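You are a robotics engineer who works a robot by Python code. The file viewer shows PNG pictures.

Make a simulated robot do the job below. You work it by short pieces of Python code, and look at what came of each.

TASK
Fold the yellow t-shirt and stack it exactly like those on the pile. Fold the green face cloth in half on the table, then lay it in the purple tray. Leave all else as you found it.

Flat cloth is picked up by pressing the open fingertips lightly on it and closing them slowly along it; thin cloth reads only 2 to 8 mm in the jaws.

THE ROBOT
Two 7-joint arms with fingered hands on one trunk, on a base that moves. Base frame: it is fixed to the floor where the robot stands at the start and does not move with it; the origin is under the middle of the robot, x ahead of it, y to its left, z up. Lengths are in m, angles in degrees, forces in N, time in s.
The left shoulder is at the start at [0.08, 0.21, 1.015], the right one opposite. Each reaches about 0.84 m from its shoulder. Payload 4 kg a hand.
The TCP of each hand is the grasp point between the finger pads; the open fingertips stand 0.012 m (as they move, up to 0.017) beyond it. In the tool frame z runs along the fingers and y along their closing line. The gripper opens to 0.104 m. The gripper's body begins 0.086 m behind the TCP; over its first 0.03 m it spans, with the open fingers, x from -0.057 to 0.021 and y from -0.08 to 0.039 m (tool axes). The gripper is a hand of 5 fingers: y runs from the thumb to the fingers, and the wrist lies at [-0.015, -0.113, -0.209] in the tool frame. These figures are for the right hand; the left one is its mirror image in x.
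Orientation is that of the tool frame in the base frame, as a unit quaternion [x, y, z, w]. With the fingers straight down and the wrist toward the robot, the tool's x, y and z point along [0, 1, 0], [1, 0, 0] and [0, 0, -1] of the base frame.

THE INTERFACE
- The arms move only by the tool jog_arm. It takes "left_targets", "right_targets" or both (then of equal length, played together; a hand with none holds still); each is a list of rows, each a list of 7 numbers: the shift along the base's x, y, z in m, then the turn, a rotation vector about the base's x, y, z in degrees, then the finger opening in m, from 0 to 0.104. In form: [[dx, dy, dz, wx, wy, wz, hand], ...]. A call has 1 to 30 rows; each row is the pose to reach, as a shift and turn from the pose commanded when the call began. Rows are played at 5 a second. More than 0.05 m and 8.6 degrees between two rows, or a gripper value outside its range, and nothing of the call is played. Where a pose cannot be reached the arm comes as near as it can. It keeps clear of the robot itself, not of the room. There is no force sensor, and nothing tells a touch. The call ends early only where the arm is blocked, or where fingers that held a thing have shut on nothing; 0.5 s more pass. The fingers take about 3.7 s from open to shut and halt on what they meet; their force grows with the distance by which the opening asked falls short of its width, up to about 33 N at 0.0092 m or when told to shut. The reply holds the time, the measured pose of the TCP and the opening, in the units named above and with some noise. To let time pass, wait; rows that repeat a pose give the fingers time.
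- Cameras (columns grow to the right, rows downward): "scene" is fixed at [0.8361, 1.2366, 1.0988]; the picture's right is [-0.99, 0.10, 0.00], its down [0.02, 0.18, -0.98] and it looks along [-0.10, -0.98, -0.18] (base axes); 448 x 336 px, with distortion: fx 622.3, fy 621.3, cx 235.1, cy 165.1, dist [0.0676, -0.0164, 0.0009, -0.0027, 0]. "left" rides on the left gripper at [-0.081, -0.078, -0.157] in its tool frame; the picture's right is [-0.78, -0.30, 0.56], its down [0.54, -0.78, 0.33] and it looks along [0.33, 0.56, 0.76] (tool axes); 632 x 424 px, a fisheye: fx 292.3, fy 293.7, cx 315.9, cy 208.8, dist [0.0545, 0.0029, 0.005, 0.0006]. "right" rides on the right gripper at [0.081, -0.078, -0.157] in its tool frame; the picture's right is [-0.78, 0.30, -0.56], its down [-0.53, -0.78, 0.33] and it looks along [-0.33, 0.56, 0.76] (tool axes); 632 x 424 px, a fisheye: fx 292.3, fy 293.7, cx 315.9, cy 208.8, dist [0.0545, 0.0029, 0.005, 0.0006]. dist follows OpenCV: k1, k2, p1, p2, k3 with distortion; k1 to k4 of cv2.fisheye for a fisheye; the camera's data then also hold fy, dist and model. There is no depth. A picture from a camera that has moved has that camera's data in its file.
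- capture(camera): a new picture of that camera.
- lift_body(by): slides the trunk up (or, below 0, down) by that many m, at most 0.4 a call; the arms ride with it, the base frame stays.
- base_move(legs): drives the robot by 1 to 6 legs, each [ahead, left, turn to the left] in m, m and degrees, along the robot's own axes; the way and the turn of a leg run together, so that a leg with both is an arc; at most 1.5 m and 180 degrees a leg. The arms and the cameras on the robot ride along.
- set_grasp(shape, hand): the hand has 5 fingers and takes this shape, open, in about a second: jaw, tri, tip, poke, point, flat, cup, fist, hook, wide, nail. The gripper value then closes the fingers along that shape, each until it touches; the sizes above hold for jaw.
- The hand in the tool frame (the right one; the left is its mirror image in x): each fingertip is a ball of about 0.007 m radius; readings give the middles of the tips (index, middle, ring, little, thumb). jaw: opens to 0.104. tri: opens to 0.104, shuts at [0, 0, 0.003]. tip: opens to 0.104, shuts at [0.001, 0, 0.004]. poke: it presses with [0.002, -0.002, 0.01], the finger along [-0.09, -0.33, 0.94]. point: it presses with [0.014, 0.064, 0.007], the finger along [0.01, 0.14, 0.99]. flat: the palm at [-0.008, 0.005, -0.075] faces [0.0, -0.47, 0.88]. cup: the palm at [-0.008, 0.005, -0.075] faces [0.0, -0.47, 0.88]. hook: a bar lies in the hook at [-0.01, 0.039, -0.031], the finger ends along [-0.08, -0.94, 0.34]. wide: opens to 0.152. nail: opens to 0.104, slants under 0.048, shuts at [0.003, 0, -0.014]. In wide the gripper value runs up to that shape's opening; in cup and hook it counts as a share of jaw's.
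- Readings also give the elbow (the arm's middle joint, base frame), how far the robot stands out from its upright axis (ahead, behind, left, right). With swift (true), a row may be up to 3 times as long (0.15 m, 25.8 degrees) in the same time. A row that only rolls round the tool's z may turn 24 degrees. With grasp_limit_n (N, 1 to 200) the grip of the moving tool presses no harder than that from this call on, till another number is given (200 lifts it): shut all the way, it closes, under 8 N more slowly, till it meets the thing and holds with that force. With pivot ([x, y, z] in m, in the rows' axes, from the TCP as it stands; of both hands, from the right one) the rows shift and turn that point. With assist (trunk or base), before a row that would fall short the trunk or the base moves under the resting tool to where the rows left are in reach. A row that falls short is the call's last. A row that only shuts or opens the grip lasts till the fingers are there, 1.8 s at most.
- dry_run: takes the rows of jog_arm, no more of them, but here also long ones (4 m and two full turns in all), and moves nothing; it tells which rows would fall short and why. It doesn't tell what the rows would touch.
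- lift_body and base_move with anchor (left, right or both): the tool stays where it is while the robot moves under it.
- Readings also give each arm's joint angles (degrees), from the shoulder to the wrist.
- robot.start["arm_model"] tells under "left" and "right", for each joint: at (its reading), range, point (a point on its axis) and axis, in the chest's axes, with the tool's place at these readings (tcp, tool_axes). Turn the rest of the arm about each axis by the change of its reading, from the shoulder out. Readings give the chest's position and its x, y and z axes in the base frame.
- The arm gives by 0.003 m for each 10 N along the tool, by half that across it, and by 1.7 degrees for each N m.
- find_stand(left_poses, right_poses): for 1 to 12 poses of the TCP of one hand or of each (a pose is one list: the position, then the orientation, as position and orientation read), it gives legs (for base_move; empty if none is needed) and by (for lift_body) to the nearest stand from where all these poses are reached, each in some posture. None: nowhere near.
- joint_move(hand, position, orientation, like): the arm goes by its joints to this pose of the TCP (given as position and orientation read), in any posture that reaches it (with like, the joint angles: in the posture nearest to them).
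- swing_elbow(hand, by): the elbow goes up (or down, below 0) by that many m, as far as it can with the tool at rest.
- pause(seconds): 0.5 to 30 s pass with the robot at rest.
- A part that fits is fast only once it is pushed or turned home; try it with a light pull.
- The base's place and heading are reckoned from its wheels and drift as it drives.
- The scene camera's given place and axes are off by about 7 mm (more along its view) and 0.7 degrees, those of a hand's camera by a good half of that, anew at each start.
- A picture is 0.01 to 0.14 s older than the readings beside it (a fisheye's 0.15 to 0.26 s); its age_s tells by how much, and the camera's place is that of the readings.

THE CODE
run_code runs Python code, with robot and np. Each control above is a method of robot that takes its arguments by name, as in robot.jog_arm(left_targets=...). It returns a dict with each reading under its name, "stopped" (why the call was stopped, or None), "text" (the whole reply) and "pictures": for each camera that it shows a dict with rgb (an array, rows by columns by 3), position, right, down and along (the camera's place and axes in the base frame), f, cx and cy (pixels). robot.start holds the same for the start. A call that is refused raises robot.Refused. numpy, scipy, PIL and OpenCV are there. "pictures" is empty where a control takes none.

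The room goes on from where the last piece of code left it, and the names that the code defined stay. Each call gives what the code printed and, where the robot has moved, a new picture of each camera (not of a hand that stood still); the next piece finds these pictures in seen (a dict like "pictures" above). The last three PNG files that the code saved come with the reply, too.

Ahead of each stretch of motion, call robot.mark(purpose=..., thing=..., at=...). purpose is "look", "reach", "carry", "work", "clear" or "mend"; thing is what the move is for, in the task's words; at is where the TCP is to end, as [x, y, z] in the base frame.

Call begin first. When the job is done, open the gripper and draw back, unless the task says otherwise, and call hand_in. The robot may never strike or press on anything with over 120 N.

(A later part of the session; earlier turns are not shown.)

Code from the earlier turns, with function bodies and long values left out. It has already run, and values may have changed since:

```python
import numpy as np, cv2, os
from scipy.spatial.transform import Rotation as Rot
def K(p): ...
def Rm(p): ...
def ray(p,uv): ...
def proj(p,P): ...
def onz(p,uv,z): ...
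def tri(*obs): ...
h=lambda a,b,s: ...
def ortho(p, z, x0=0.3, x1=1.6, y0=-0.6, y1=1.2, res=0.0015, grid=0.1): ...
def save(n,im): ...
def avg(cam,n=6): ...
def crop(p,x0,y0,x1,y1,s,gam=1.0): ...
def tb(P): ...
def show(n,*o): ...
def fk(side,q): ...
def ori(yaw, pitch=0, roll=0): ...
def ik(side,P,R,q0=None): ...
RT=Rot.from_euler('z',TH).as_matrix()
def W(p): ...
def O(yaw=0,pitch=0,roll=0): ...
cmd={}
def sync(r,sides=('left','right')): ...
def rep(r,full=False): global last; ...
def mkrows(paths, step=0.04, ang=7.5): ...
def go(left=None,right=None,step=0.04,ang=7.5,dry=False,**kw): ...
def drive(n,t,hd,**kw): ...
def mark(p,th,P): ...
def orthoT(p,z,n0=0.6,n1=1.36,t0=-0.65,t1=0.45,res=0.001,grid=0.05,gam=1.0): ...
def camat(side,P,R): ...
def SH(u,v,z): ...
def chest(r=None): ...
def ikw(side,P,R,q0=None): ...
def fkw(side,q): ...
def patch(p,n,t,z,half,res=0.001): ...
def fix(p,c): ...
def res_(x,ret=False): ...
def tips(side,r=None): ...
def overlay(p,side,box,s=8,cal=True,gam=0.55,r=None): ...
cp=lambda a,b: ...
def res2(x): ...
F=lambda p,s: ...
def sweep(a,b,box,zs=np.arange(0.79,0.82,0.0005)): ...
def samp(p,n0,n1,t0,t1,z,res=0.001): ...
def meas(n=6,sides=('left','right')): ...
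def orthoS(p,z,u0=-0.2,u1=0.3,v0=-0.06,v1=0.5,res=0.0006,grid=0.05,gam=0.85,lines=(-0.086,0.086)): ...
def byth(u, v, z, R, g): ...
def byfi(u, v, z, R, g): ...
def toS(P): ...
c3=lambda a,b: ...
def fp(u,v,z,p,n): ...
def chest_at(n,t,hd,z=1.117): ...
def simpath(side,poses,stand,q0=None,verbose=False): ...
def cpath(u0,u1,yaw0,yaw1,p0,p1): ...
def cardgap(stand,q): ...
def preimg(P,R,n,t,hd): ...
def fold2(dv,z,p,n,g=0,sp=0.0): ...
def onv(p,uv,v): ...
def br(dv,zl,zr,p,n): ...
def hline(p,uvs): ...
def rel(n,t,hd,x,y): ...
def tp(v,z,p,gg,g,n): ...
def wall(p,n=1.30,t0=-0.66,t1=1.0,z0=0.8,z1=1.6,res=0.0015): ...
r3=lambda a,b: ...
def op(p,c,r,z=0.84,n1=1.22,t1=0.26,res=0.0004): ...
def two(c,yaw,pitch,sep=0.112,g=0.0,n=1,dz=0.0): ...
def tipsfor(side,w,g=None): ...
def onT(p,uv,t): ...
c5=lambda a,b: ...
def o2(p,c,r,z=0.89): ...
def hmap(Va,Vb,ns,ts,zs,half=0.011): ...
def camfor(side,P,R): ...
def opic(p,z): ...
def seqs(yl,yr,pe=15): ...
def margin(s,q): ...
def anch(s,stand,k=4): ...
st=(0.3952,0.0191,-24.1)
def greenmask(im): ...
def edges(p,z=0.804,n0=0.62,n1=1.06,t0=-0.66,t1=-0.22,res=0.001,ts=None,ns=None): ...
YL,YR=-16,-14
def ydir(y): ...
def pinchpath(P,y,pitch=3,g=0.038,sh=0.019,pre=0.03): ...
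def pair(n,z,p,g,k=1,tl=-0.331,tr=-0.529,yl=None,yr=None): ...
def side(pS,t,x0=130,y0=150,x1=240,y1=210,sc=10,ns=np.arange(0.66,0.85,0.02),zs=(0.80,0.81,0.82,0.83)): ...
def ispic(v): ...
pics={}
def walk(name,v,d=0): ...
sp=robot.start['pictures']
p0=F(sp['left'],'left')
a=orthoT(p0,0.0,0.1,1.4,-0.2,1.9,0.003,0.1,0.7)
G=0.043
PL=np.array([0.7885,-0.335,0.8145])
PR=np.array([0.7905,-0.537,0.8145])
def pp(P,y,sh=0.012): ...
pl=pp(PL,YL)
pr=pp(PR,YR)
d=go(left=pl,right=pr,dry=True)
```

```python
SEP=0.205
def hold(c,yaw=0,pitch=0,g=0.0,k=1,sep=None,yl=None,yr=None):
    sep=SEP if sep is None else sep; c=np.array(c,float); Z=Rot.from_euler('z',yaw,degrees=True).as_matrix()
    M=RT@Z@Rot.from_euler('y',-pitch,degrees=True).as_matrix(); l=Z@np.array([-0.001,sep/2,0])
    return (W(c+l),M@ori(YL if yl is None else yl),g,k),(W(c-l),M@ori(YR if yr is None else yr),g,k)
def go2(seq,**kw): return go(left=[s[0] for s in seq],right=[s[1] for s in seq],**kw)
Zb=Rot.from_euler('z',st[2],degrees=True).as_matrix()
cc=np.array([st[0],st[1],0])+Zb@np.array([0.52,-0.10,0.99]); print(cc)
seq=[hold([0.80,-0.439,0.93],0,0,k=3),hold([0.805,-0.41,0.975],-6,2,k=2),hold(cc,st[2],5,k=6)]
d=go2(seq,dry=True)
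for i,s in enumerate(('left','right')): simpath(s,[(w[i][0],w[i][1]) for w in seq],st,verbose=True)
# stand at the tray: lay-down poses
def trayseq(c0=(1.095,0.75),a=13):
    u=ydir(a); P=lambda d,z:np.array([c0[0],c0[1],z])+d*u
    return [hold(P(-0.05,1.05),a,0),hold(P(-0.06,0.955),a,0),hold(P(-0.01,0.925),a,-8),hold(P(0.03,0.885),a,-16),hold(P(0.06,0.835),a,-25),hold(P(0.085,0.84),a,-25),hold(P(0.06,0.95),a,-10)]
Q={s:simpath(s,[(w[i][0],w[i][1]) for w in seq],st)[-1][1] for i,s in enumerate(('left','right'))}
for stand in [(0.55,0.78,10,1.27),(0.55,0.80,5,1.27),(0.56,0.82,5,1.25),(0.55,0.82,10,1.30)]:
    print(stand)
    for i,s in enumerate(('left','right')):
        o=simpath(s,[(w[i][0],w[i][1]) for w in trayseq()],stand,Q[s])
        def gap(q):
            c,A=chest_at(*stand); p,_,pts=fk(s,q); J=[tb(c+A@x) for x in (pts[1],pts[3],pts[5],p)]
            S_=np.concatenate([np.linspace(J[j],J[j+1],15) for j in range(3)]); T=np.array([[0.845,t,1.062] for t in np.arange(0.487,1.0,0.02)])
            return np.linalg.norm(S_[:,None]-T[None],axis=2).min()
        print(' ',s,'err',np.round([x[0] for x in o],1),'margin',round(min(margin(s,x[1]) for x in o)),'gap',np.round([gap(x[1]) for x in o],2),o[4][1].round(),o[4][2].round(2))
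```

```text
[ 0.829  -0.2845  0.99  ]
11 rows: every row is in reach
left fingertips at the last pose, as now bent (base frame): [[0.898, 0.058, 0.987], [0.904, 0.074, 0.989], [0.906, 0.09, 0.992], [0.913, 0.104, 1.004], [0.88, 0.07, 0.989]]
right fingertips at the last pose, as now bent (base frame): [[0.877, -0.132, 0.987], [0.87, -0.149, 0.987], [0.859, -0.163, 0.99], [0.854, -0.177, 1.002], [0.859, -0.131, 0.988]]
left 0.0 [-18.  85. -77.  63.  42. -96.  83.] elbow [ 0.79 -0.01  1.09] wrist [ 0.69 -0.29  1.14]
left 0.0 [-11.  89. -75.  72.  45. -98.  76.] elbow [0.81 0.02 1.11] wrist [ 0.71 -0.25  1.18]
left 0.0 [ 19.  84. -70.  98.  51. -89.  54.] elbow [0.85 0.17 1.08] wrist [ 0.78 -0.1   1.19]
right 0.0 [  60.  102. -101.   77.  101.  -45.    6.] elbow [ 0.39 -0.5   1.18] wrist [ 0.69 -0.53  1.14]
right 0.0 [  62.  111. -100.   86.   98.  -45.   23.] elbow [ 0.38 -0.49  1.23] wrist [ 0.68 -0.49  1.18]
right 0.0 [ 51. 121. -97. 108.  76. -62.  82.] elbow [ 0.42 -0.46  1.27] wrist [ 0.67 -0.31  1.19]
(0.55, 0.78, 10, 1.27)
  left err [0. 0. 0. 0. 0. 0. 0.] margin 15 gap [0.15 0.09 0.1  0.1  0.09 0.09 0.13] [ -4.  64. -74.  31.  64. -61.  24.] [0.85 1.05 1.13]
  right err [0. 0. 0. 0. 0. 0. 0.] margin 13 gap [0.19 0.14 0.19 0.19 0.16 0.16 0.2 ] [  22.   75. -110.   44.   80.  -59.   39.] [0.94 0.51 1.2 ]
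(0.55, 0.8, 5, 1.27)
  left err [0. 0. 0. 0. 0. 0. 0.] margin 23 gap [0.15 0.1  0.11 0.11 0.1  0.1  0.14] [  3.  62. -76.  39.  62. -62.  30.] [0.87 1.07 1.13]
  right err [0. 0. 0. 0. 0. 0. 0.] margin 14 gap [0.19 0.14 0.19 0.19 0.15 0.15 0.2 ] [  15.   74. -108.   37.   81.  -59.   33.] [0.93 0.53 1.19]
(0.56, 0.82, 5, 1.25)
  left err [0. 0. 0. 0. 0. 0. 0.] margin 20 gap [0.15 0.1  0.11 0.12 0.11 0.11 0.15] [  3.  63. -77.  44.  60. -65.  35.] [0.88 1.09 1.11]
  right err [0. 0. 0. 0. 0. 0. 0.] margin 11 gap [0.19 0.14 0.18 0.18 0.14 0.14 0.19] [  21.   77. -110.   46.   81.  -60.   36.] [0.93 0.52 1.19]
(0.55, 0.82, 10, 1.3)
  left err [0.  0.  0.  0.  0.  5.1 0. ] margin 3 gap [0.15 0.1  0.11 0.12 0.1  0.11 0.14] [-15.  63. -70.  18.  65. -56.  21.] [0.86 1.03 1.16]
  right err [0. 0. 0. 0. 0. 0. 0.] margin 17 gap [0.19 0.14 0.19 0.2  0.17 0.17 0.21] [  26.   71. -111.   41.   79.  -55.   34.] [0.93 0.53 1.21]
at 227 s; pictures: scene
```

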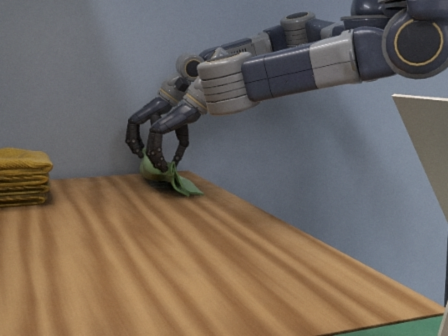

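```python
cc=np.array([0.829,-0.2845,0.985])
seq=[hold([0.80,-0.439,0.93],0,0,k=3),hold([0.805,-0.41,0.972],-6,2,k=2),hold(cc,st[2],5,k=6)]
mark('carry','green face cloth',seq[-1][1][0]+np.array([0,0,0.27]))
r=go2(seq)
pS=F(robot.capture(camera='scene')['pictures']['scene'],'scene'); save('s',crop(pS,60,40,260,210,5,0.7))
if all(r[s+'_grip_width']>0.003 for s in ('left','right')):
    r=robot.lift_body(by=0.27); sync(r); rep(r); print(r['chest position'])
```

```text
t 229.9 stopped None
  left [ 0.8696 -0.191   0.985 ] cmd [ 0.8699 -0.1905  0.985 ] w 0.011 elbow [0.8558 0.1741 1.083 ] [19.8, 84.6, -70.8, 100.1, 50.8, -88.7, 56.2]
  right [ 0.7879 -0.3788  0.9852] cmd [ 0.7881 -0.3785  0.985 ] w 0.0087 elbow [ 0.4401 -0.5006  1.161 ] [52.2, 98.8, -80.8, 110.5, 61.4, -82.7, 74.9]
t 234.9 stopped None
  left [ 0.87   -0.1906  1.2545] cmd [ 0.87   -0.1906  1.2545] w 0.0093 elbow [0.8561 0.175  1.356 ] [20.0, 85.1, -71.3, 100.2, 51.3, -88.4, 56.6]
  right [ 0.7879 -0.3787  1.2546] cmd [ 0.7879 -0.3787  1.2546] w 0.0087 elbow [ 0.4389 -0.5012  1.429 ] [52.3, 98.5, -80.6, 110.7, 61.3, -82.9, 74.8]
[0.3812, 0.13, 1.3879]
at 235 s; pictures: scene, right, left, s.png
```

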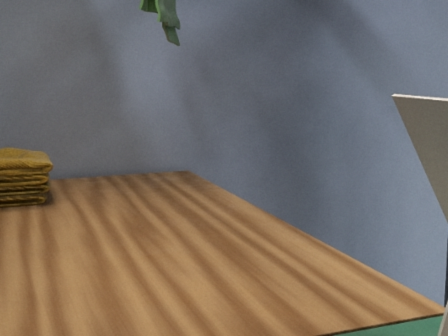

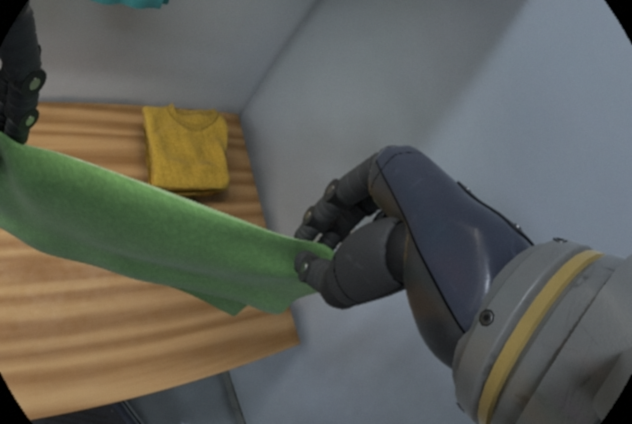

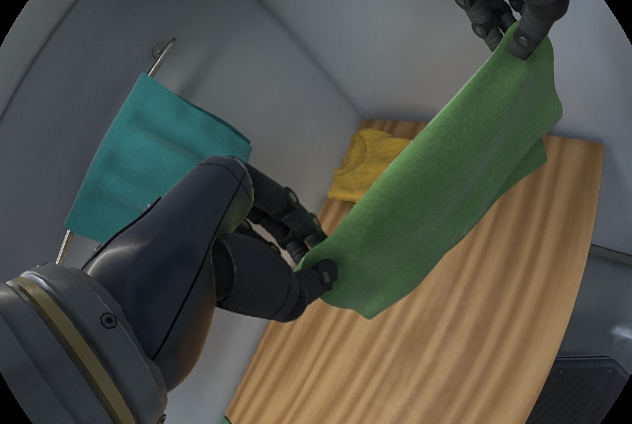

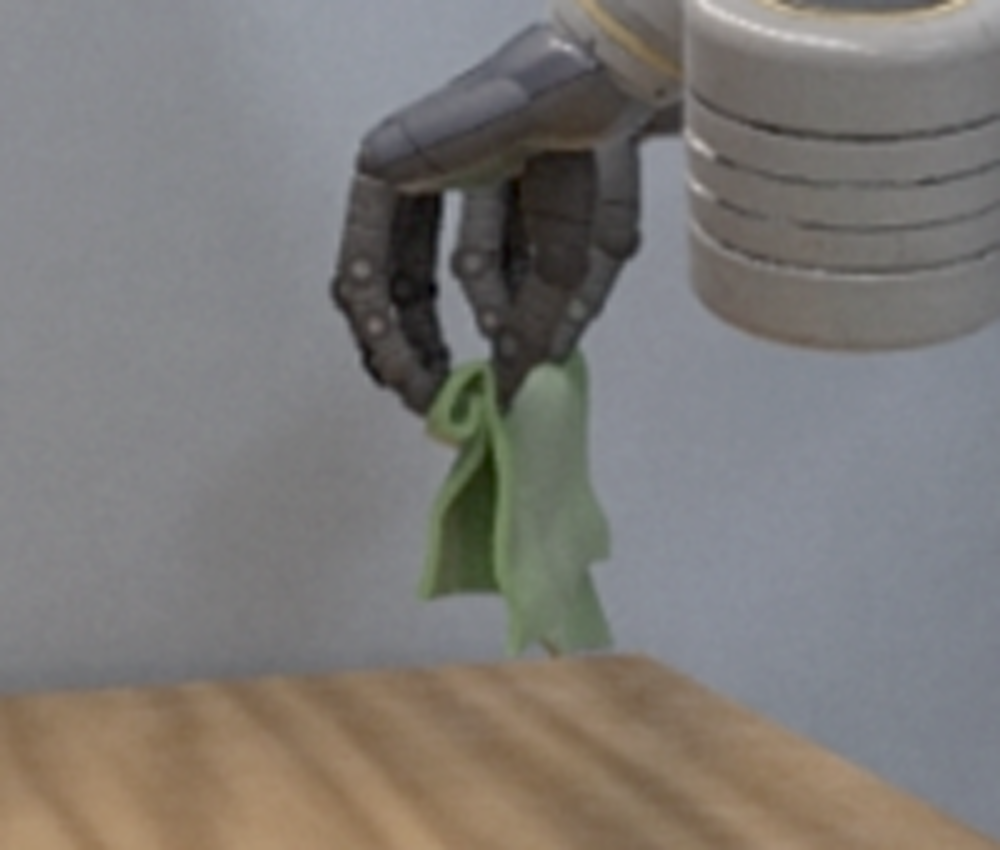

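```python
mark('carry','green face cloth',W([1.09,0.645,1.255]))
r=drive(0.28,0.54,-12)
```

```text
t 239.4 stopped None
  left [0.7859 0.4343 1.2555] cmd [0.7859 0.4343 1.2555] w 0.0093 elbow [0.6988 0.7887 1.356 ] [20.0, 85.1, -71.2, 100.1, 51.3, -88.4, 56.5]
  right [0.7436 0.234  1.2556] cmd [0.7436 0.234  1.2556] w 0.0089 elbow [0.4338 0.0424 1.4   ] [51.1, 93.2, -76.9, 110.5, 57.8, -87.7, 72.0]
base [0.2848 0.545  0.    ] -12.4 [0.57, 0.27, 0.4, 0.52]
at 240 s; pictures: scene, right, left
```

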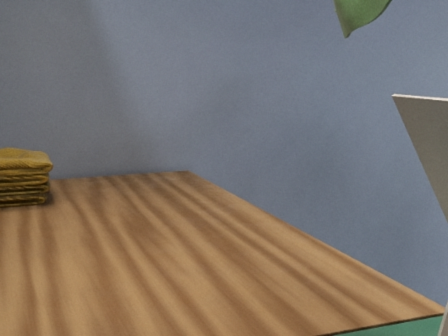

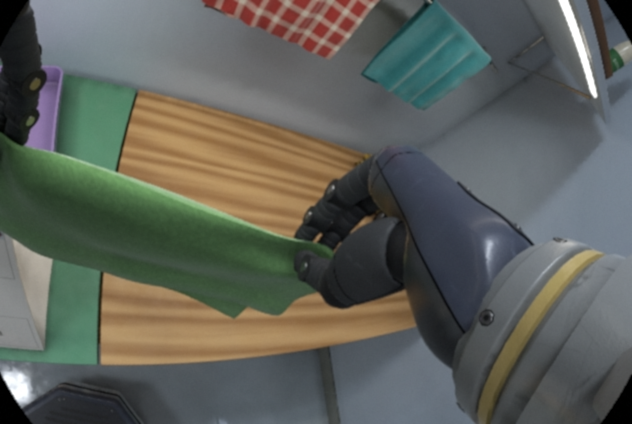

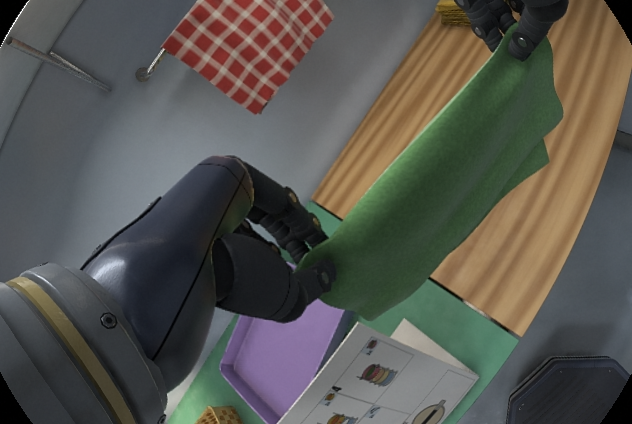

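```python
pL=F(seen['left'],'left'); pR=F(seen['right'],'right')
def onplane(p,uv,ax,val):
    d=tb(ray(p,np.array([uv],float))[0]); o=tb(np.array(p['position'])); return (o+d*(val-o[ax])/d[ax]).round(3)
b0=onplane(pL,(110,90),0,1.326); print('bracket wall',b0,'outer',onplane(pL,(8,42),1,b0[1]),'mid',onplane(pL,(50,53),1,b0[1]),onplane(pL,(50,53),0,1.326))
b1=onplane(pR,(510,62),0,1.326); print('bracket wall',b1,'outer',onplane(pR,(592,98),1,b1[1]),onplane(pR,(544,38),0,1.326))
print('line',onplane(pL,(2,172),0,1.326),onplane(pL,(45,65),0,1.326))
a=orthoT(pL,0.847,0.6,1.36,0.3,1.2,0.001,0.05,0.7); save('a',a)
save('b',crop(pL,150,280,500,424,3,0.7)); save('c',crop(pL,0,0,220,200,4,0.6))
print('sign top',onplane(pL,(357,320),2,1.062),onplane(pL,(277,423),2,1.062),'bottom',onplane(pL,(478,376),2,0.801))
```

```text
bracket wall [1.326 0.438 1.397] outer [1.066 0.438 1.533] mid [1.303 0.438 1.532] [1.326 0.439 1.536]
bracket wall [ 1.326 -0.51   1.402] outer [ 1.075 -0.51   1.539] [ 1.326 -0.514  1.535]
line [1.326 0.686 1.52 ] [1.326 0.463 1.533]
sign top [0.831 0.496 1.062] [0.828 0.699 1.062] bottom [0.678 0.498 0.801]
at 240 s; pictures: a.png, b.png, c.png
```

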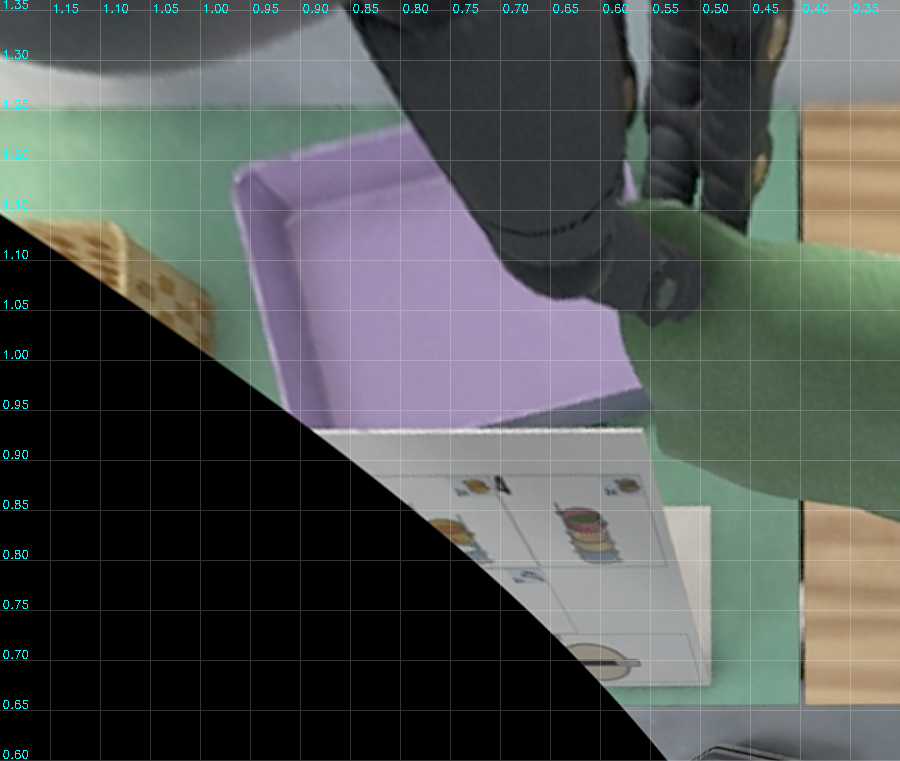

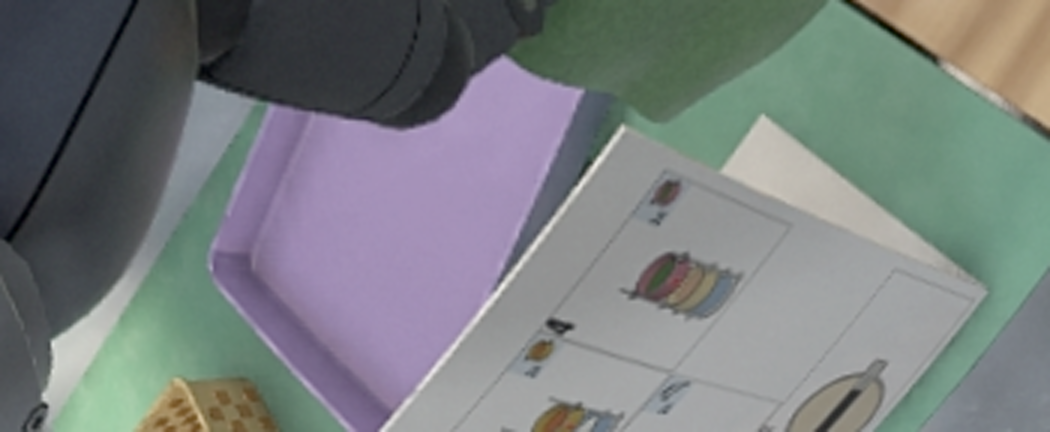

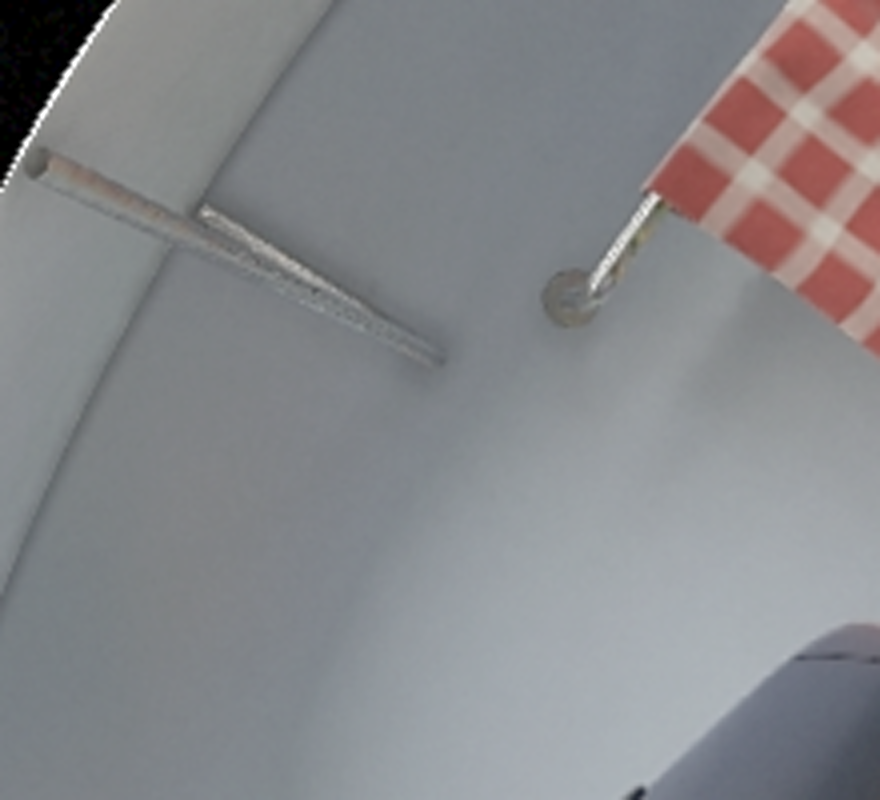

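```python
mark('carry','green face cloth',W([1.09,0.645,1.255]))
r=drive(0.548,0.80,5)
```

```text
t 243.0 stopped None
  left [1.0637 0.8483 1.2545] cmd [1.0637 0.8483 1.2545] w 0.0093 elbow [0.8726 1.1603 1.356 ] [20.0, 85.1, -71.2, 100.1, 51.3, -88.4, 56.5]
  right [1.0832 0.6446 1.2547] cmd [1.0832 0.6446 1.2547] w 0.0087 elbow [0.8427 0.3692 1.4   ] [51.1, 93.2, -76.9, 110.5, 57.8, -87.7, 72.0]
base [0.5516 0.7989 0.    ] 5.099999999999998 [0.57, 0.27, 0.4, 0.52]
at 243 s; pictures: scene, right, left
```

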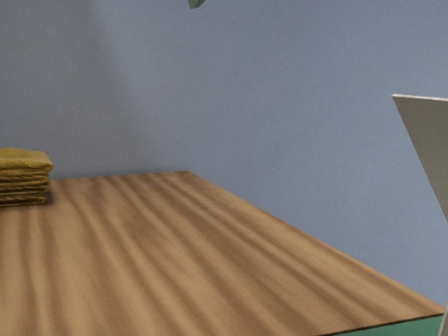

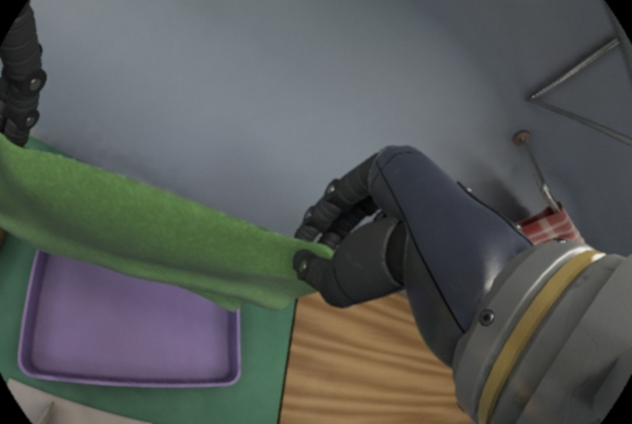

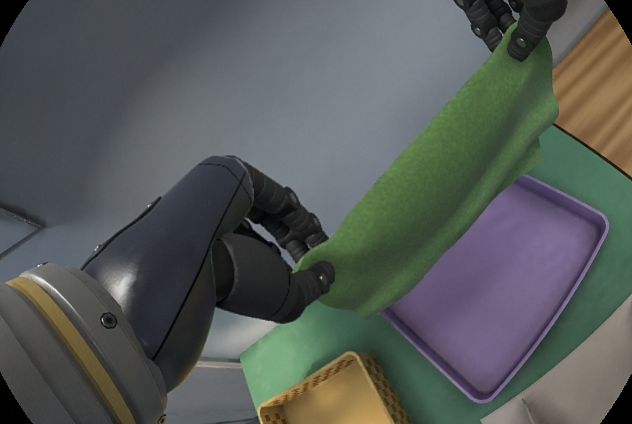

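```python
pL1=pL; st=(0.5516,0.7989,5.1)
pL=F(seen['left'],'left'); pR=F(seen['right'],'right')
a=orthoT(pL,0.847,0.75,1.36,0.45,1.25,0.001,0.05,0.7); b=orthoT(pR,0.847,0.75,1.36,0.45,1.25,0.001,0.05,0.7); save('a',np.vstack([a,b]))
save('b',np.vstack([crop(pL,340,150,632,424,3,0.7),crop(pR,0,230,292,424,3,0.7)]))
```

```text
at 243 s; pictures: a.png, b.png
```

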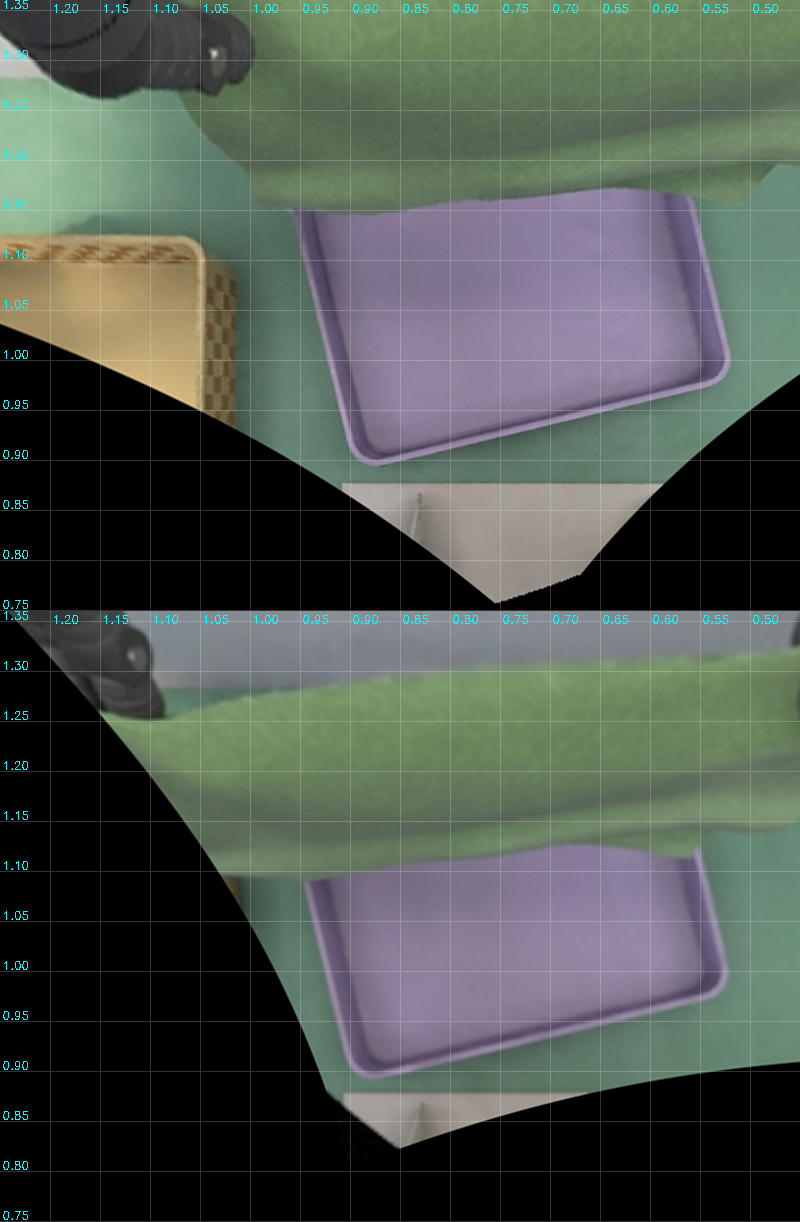

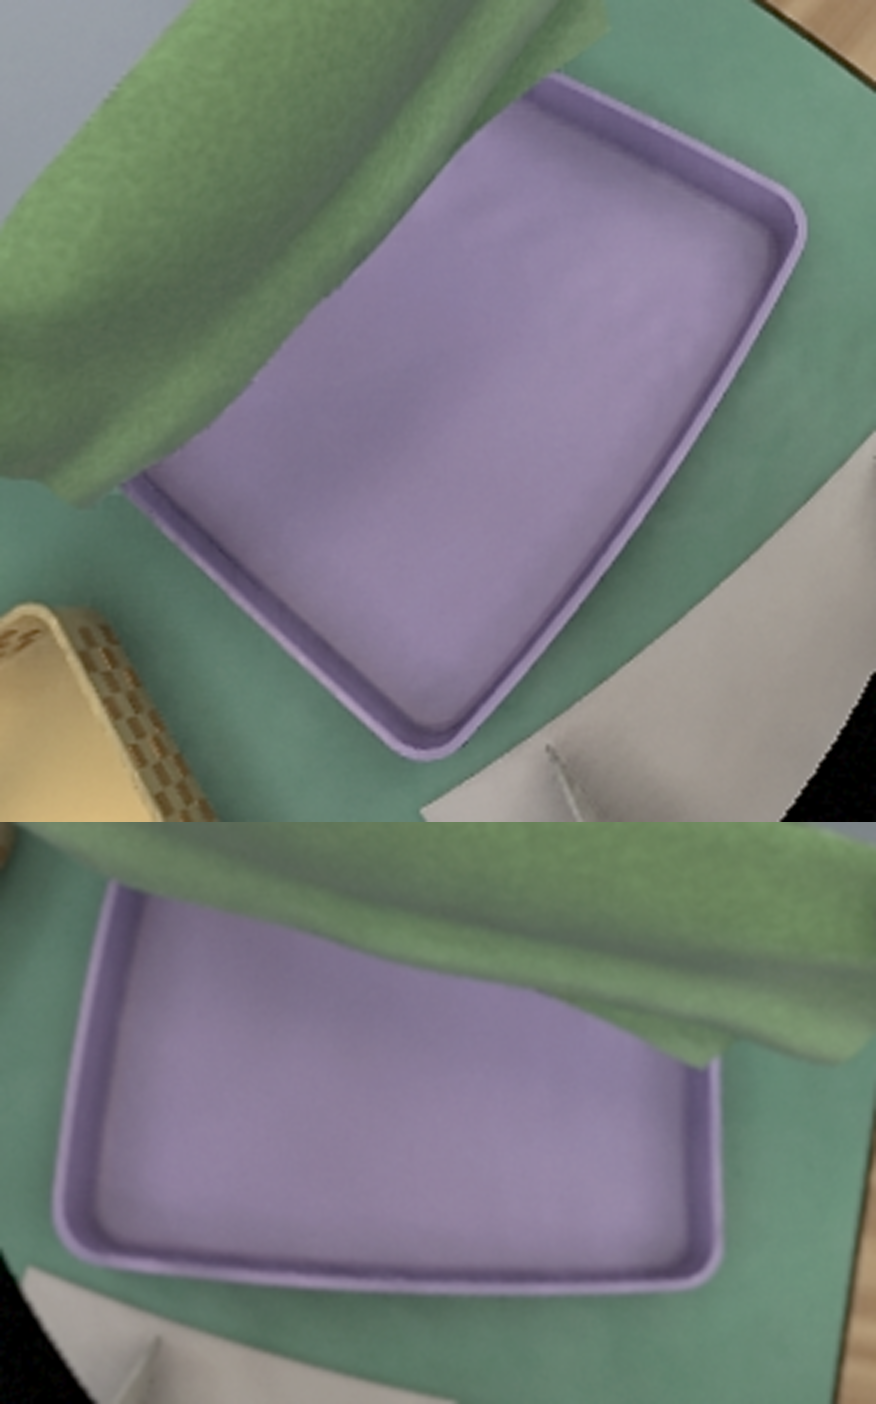

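```python
TC=np.array([1.082,0.741]); TA=13.3
def TP(u,z,v=0): return np.array([TC[0],TC[1],z])+u*ydir(TA)+v*ydir(TA+90)
SIGN=np.array([[0.68+a*0.16,t,0.80+a*0.262] for t in np.arange(0.495,0.92,0.02) for a in np.linspace(0.5,1,6)])
def armgap(s,q,stand):
    c,A=chest_at(*stand); p,_,pts=fk(s,q); J=[tb(c+A@x) for x in (pts[1],pts[3],pts[5],p)]
    S_=np.concatenate([np.linspace(J[j],J[j+1],15) for j in range(3)]); return np.linalg.norm(S_[:,None]-SIGN[None],axis=2).min()
lay=[hold(TP(-0.05,1.13),10,-8,k=4),hold(TP(-0.09,1.0),TA,-18,k=4),hold(TP(-0.098,0.955),TA,-20,k=2),hold(TP(-0.08,0.935),TA,-20,k=2),hold(TP(-0.03,0.90),TA,-20,k=3),hold(TP(0.015,0.862),TA,-20,k=3),hold(TP(0.048,0.836),TA,-20,k=3)]
for cz in (1.388,1.34,1.30):
    stand=st+(cz,); print(cz)
    for i,s in enumerate(('left','right')):
        o=simpath(s,[(w[i][0],w[i][1]) for w in lay],stand)
        print(' ',s,'err',np.round([x[0] for x in o],1),'margin',round(min(margin(s,x[1]) for x in o)),'gap',np.round([armgap(s,x[1],stand) for x in o],2),o[-1][1].round(),o[2][2].round(2),o[-1][2].round(2))
d=go2(lay,dry=True)
```

```text
1.388
  left err [0. 0. 0. 0. 0. 0. 0.] margin 27 gap [0.19 0.12 0.1  0.12 0.14 0.15 0.15] [ -3.  53. -83.  29.  59. -43.  34.] [0.82 1.14 1.21] [0.85 1.04 1.21]
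  right err [0. 0. 0. 0. 0. 0. 0.] margin 29 gap [0.22 0.16 0.15 0.17 0.17 0.17 0.16] [ 16.  57. -97.  31.  61. -45.  35.] [0.82 0.38 1.27] [0.89 0.53 1.23]
1.34
  left err [0. 0. 0. 0. 0. 0. 0.] margin 24 gap [0.19 0.12 0.1  0.12 0.14 0.14 0.15] [  4.  56. -85.  42.  55. -51.  40.] [0.83 1.14 1.18] [0.85 1.07 1.17]
  right err [0. 0. 0. 0. 0. 0. 0.] margin 30 gap [0.22 0.16 0.15 0.16 0.15 0.15 0.14] [ 22.  61. -98.  43.  58. -53.  40.] [0.82 0.37 1.24] [0.89 0.5  1.2 ]
1.3
  left err [0. 0. 0. 0. 0. 0. 0.] margin 20 gap [0.19 0.12 0.1  0.12 0.13 0.14 0.15] [  8.  59. -85.  50.  54. -57.  42.] [0.84 1.14 1.16] [0.86 1.09 1.14]
  right err [0. 0. 0. 0. 0. 0. 0.] margin 26 gap [0.22 0.16 0.15 0.15 0.14 0.13 0.13] [ 26.  65. -97.  51.  58. -58.  41.] [0.82 0.36 1.22] [0.9  0.48 1.17]
21 rows: every row is in reach
left fingertips at the last pose, as now bent (base frame): [[0.822, 1.129, 0.829], [0.818, 1.144, 0.829], [0.809, 1.16, 0.832], [0.81, 1.178, 0.841], [0.804, 1.13, 0.838]]
right fingertips at the last pose, as now bent (base frame): [[0.922, 0.965, 0.828], [0.927, 0.948, 0.829], [0.928, 0.931, 0.836], [0.938, 0.92, 0.848], [0.909, 0.956, 0.837]]
at 243 s; pictures: scene
```

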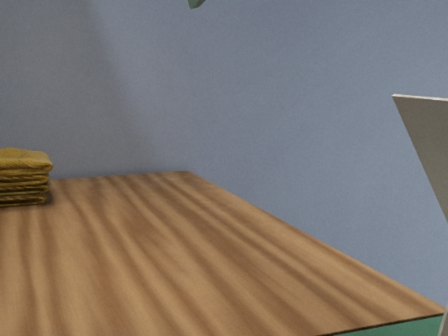

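```python
lay[0]=hold(TP(-0.045,1.13),10,-9,k=4); lay[1]=hold(TP(-0.085,0.99),TA,-19,k=4)
mark('carry','green face cloth',lay[-1][1][0])
r=go2(lay[:2])
for s in ('left','right'): print(s,armgap(s,np.array(r[s+'_joint angles']),st+(r['chest position'][2],)))
print(r['chest position'])
```

```text
t 245.6 stopped None
  left [0.9736 0.8198 0.9902] cmd [0.9747 0.821  0.99  ] w 0.008 elbow [0.8295 1.142  1.223 ] [20.2, 56.4, -93.2, 91.2, 40.7, -75.6, 68.6]
  right [1.0227 0.621  0.99  ] cmd [1.0238 0.6219 0.99  ] w 0.0087 elbow [0.8223 0.3744 1.288 ] [53.4, 69.5, -107.2, 97.1, 47.8, -70.0, 59.3]
left 0.11679356725349183
right 0.16480395562094086
[0.299, 0.9259, 1.3876]
at 246 s; pictures: scene, right, left
```

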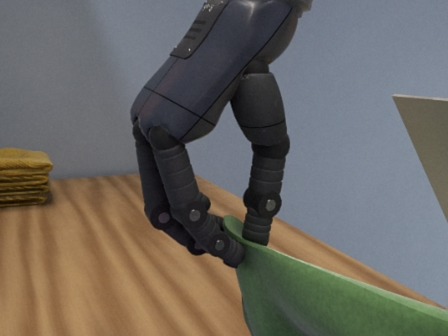

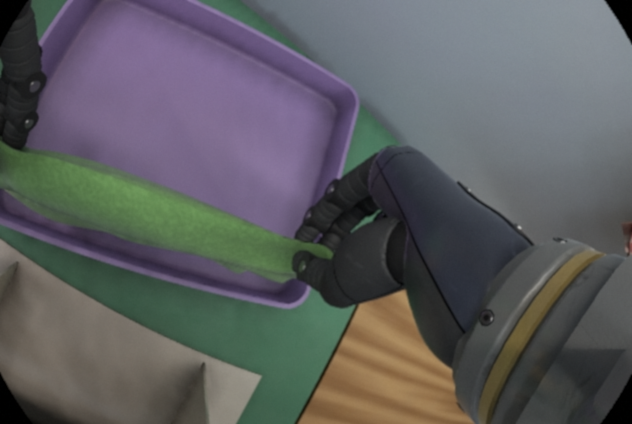

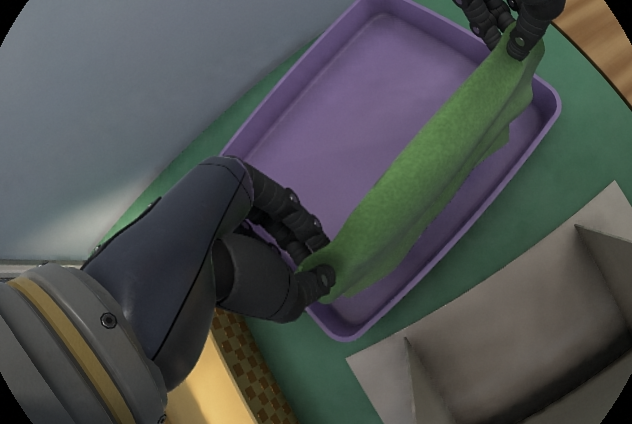

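```python
pL=F(seen['left'],'left'); pR=F(seen['right'],'right')
def uvz(P): d=np.array(P[:2])-TC; return np.array([d@ydir(TA)[:2],d@ydir(TA+90)[:2],P[2]]).round(3)
for uv,zs in [((533,95),(0.886,0.92)),((508,143),(0.857,0.886)),((330,303),(0.886,0.92)),((386,277),(0.857,0.886)),((450,200),(0.886,))]:
    print(uv,[uvz(onplane(pL,uv,2,z)) for z in zs])
for uv in [(560,110),(345,340),(380,-2),(222,155)]: print('rim',uvz(onplane(pL,uv,2,0.847)))
for uv in [(357,97),(295,305)]: print('rim',uvz(onplane(pR,uv,2,0.847)))
save('b',np.vstack([crop(pL,280,10,580,330,3,0.7),crop(pR,20,130,320,320,3,0.7)]))
```

```text
(533, 95) [array([-0.115, -0.147,  0.886]), array([-0.116, -0.124,  0.92 ])]
(508, 143) [array([-0.124, -0.098,  0.857]), array([-0.124, -0.086,  0.886])]
(330, 303) [array([-0.104,  0.153,  0.886]), array([-0.107,  0.139,  0.92 ])]
(386, 277) [array([-0.123,  0.097,  0.857]), array([-0.124,  0.092,  0.886])]
(450, 200) [array([-0.117, -0.003,  0.886])]
rim [-0.148 -0.181  0.847]
rim [-0.144  0.184  0.847]
rim [ 0.134 -0.179  0.847]
rim [0.156 0.146 0.847]
rim [ 0.152 -0.189  0.847]
rim [-0.145 -0.184  0.847]
at 246 s; pictures: b.png
```

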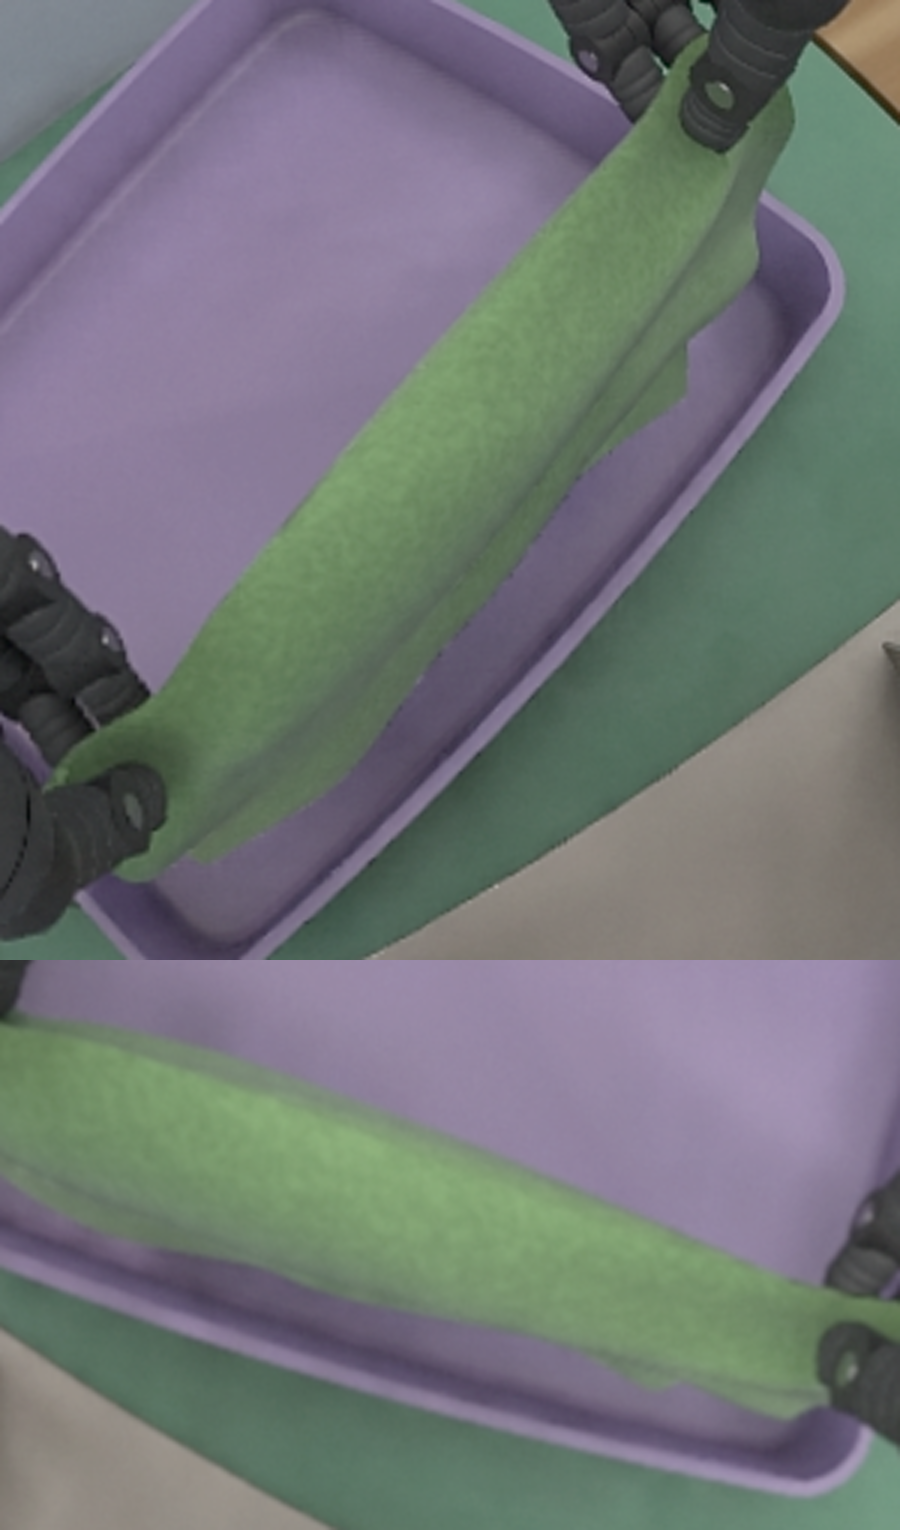

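```python
lay2=[hold(TP(-0.084,0.955),TA,-20,k=2),hold(TP(-0.072,0.935),TA,-20,k=2),hold(TP(-0.026,0.90),TA,-21,k=3),hold(TP(0.018,0.862),TA,-22,k=3),hold(TP(0.052,0.833),TA,-23,k=3)]
d=go2(lay2,dry=True)
if 'every row' in d['text']:
    mark('carry','green face cloth',lay2[-1][1][0])
    r=go2(lay2)
    for s in ('left','right'): print(s,armgap(s,np.array(r[s+'_joint angles']),st+(r['chest position'][2],)),[uvz(x).tolist() for x in tb(tips(s))])
```

```text
13 rows: every row is in reach
left fingertips at the last pose, as now bent (base frame): [[0.824, 1.131, 0.826], [0.819, 1.147, 0.825], [0.812, 1.162, 0.828], [0.813, 1.18, 0.837], [0.805, 1.132, 0.835]]
right fingertips at the last pose, as now bent (base frame): [[0.924, 0.966, 0.825], [0.93, 0.95, 0.827], [0.932, 0.933, 0.833], [0.942, 0.922, 0.845], [0.912, 0.959, 0.834]]
t 249.7 stopped None
  left [1.107  0.8513 0.8327] cmd [1.1081 0.8525 0.833 ] w 0.0078 elbow [0.8501 1.0303 1.207 ] [-6.5, 53.5, -79.0, 23.1, 62.7, -44.8, 27.9]
  right [1.157  0.6526 0.8322] cmd [1.1572 0.6534 0.833 ] w 0.0087 elbow [0.8952 0.5466 1.224 ] [12.4, 56.5, -92.8, 24.3, 63.3, -47.6, 28.9]
left 0.14727313869895506 [[0.056, 0.092, 0.826], [0.06, 0.109, 0.825], [0.063, 0.126, 0.828], [0.072, 0.14, 0.837], [0.041, 0.103, 0.834]]
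right 0.16562973475765097 [[0.061, -0.1, 0.824], [0.059, -0.116, 0.826], [0.051, -0.132, 0.832], [0.055, -0.147, 0.844], [0.047, -0.1, 0.834]]
at 250 s; pictures: scene, right, left
```

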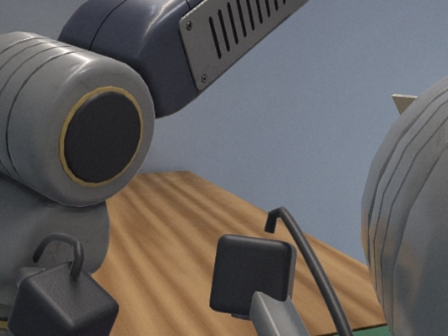

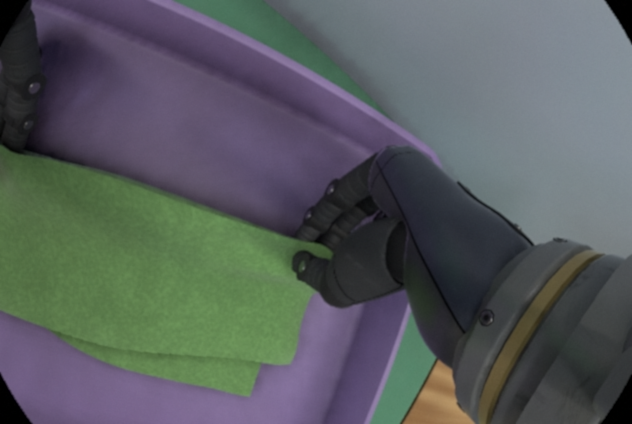

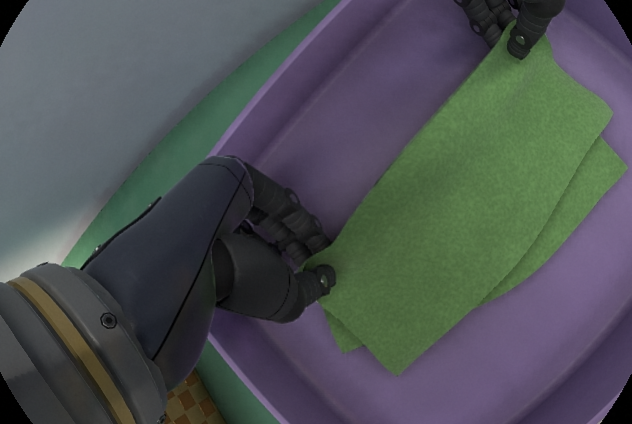

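```python
def orthoU(p,z,u0=-0.17,u1=0.17,v0=-0.21,v1=0.21,res=0.0006,grid=0.02,gam=0.8):
    us=np.arange(u1,u0,-res); vs=np.arange(v1,v0,-res); U,V_=np.meshgrid(us,vs,indexing='ij')
    P=np.array([TC[0],TC[1],z])+U.reshape(-1,1)*ydir(TA)+V_.reshape(-1,1)*ydir(TA+90)
    uv=proj(p,P@RT.T).astype(np.float32)
    im=cv2.remap(p['rgb'],uv[:,0].reshape(U.shape),uv[:,1].reshape(U.shape),cv2.INTER_CUBIC,borderValue=0)
    im=np.ascontiguousarray((255*(im/255.)**gam).astype(np.uint8))
    if grid:
        ov=im.copy(); gu=np.arange(np.ceil(u0/grid)*grid,u1,grid); gv=np.arange(np.ceil(v0/grid)*grid,v1,grid)
        for x in gu: r_=int(round((u1-x)/res)); cv2.line(ov,(0,r_),(im.shape[1],r_),(255,255,255),1)
        for y in gv: c=int(round((v1-y)/res)); cv2.line(ov,(c,0),(c,im.shape[0]),(255,255,255),1)
        im=cv2.addWeighted(im,0.85,ov,0.15,0)
        for x in gu: cv2.putText(im,f'{100*x:.0f}',(2,int(round((u1-x)/res))-2),0,0.38,(0,255,255),1)
        for y in gv: cv2.putText(im,f'{100*y:.0f}',(int(round((v1-y)/res))+2,12),0,0.38,(0,255,255),1)
    return im
pL=F(seen['left'],'left'); pR=F(seen['right'],'right')
save('a',np.hstack([orthoU(pL,0.811),orthoU(pR,0.811)]))
save('b',np.hstack([crop(pL,260,190,440,390,4,0.7),crop(pR,0,100,180,300,4,0.7)]))
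```

```text
at 250 s; pictures: a.png, b.png
```

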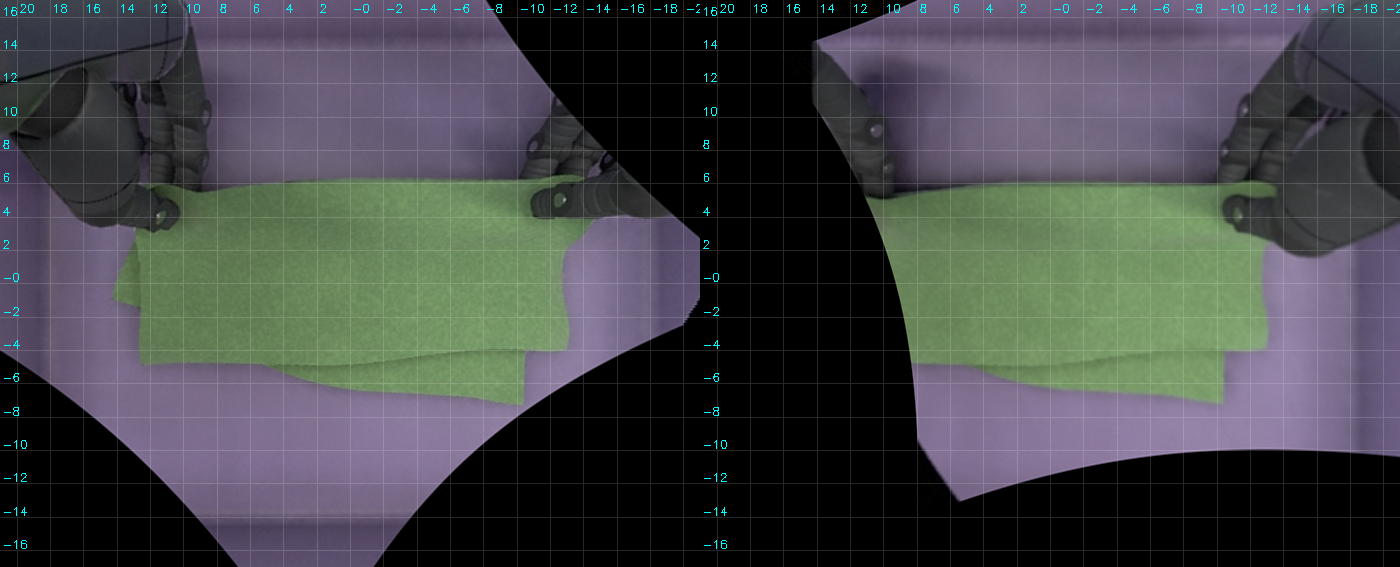

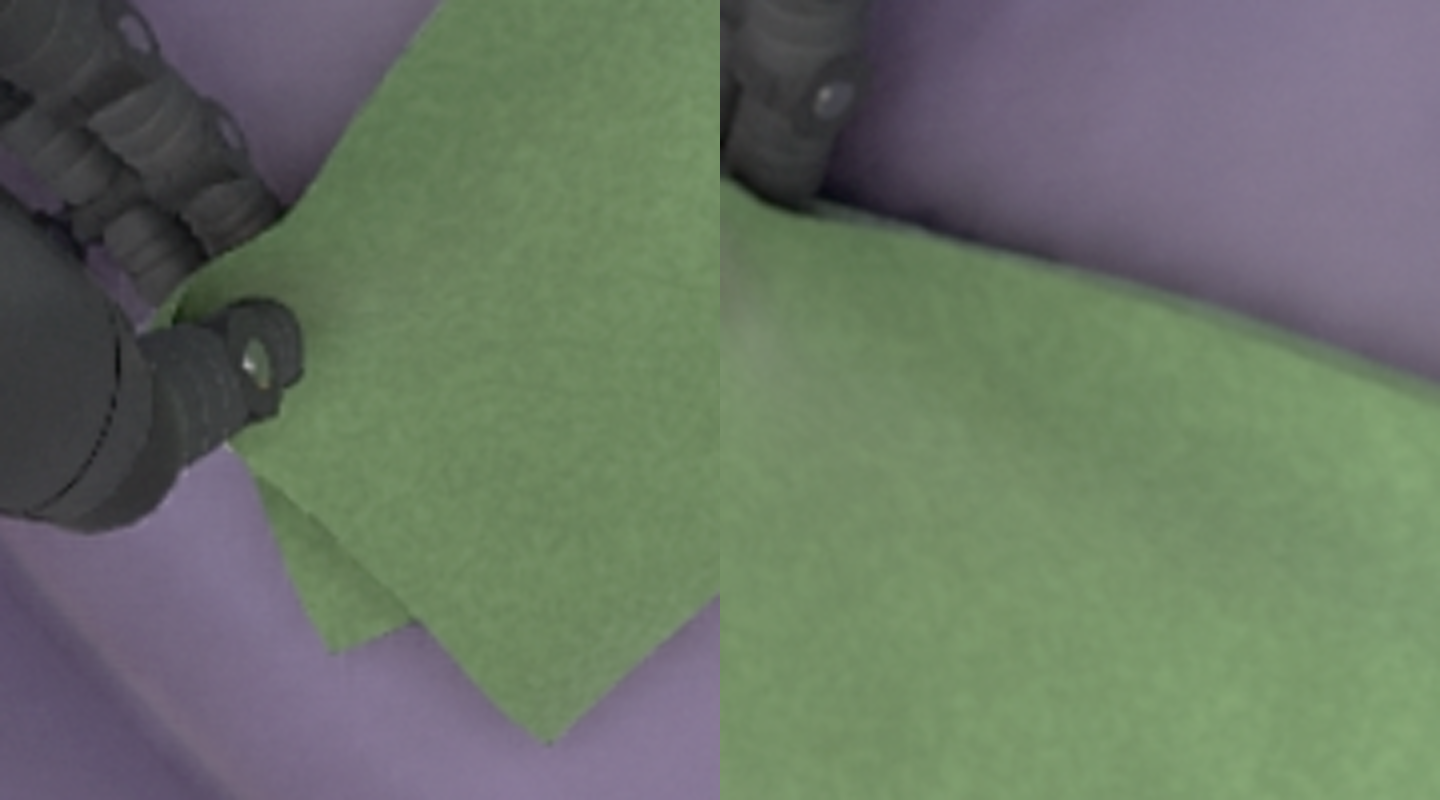

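```python
def HL(u,v,z,pitch=0,g=0.0,k=1,yaw=YL): 
    return (W(TP(u,z,v)),RT@Rot.from_euler('z',TA,degrees=True).as_matrix()@Rot.from_euler('y',-pitch,degrees=True).as_matrix()@ori(yaw),g,k)
c=uvz(tb(cmd['left'][0])); print(c)
L=[HL(0.051,0.1025,0.829,-1,0.0,4),HL(0.051,0.1025,0.825,0,0.014,2),HL(0.052,0.1025,0.8205,0,0.022,2),HL(0.060,0.1005,0.8195,0,0.048,6),HL(0.060,0.1005,0.8195,0,0.048,1)]
o=simpath('left',[(w[0],w[1]) for w in L],st+(1.3876,)); print([round(armgap('left',x[1],st+(1.3876,)),3) for x in o],o[-1][2])
print([uvz(x).tolist() for x in tipsfor('left',L[-1])])
d=go(left=L,dry=True)
```

```text
[0.051 0.102 0.833]
[np.float64(0.094), np.float64(0.09), np.float64(0.089), np.float64(0.092), np.float64(0.092)] [0.8125 1.0564 1.1696]
[[0.088, 0.086, 0.816], [0.093, 0.103, 0.816], [0.098, 0.118, 0.82], [0.104, 0.132, 0.832], [0.029, 0.109, 0.816]]
15 rows: every row is in reach
left fingertips at the last pose, as now bent (base frame): [[0.834, 1.134, 0.816], [0.829, 1.151, 0.817], [0.821, 1.165, 0.82], [0.819, 1.181, 0.832], [0.814, 1.134, 0.818]]
at 250 s; pictures: scene
```

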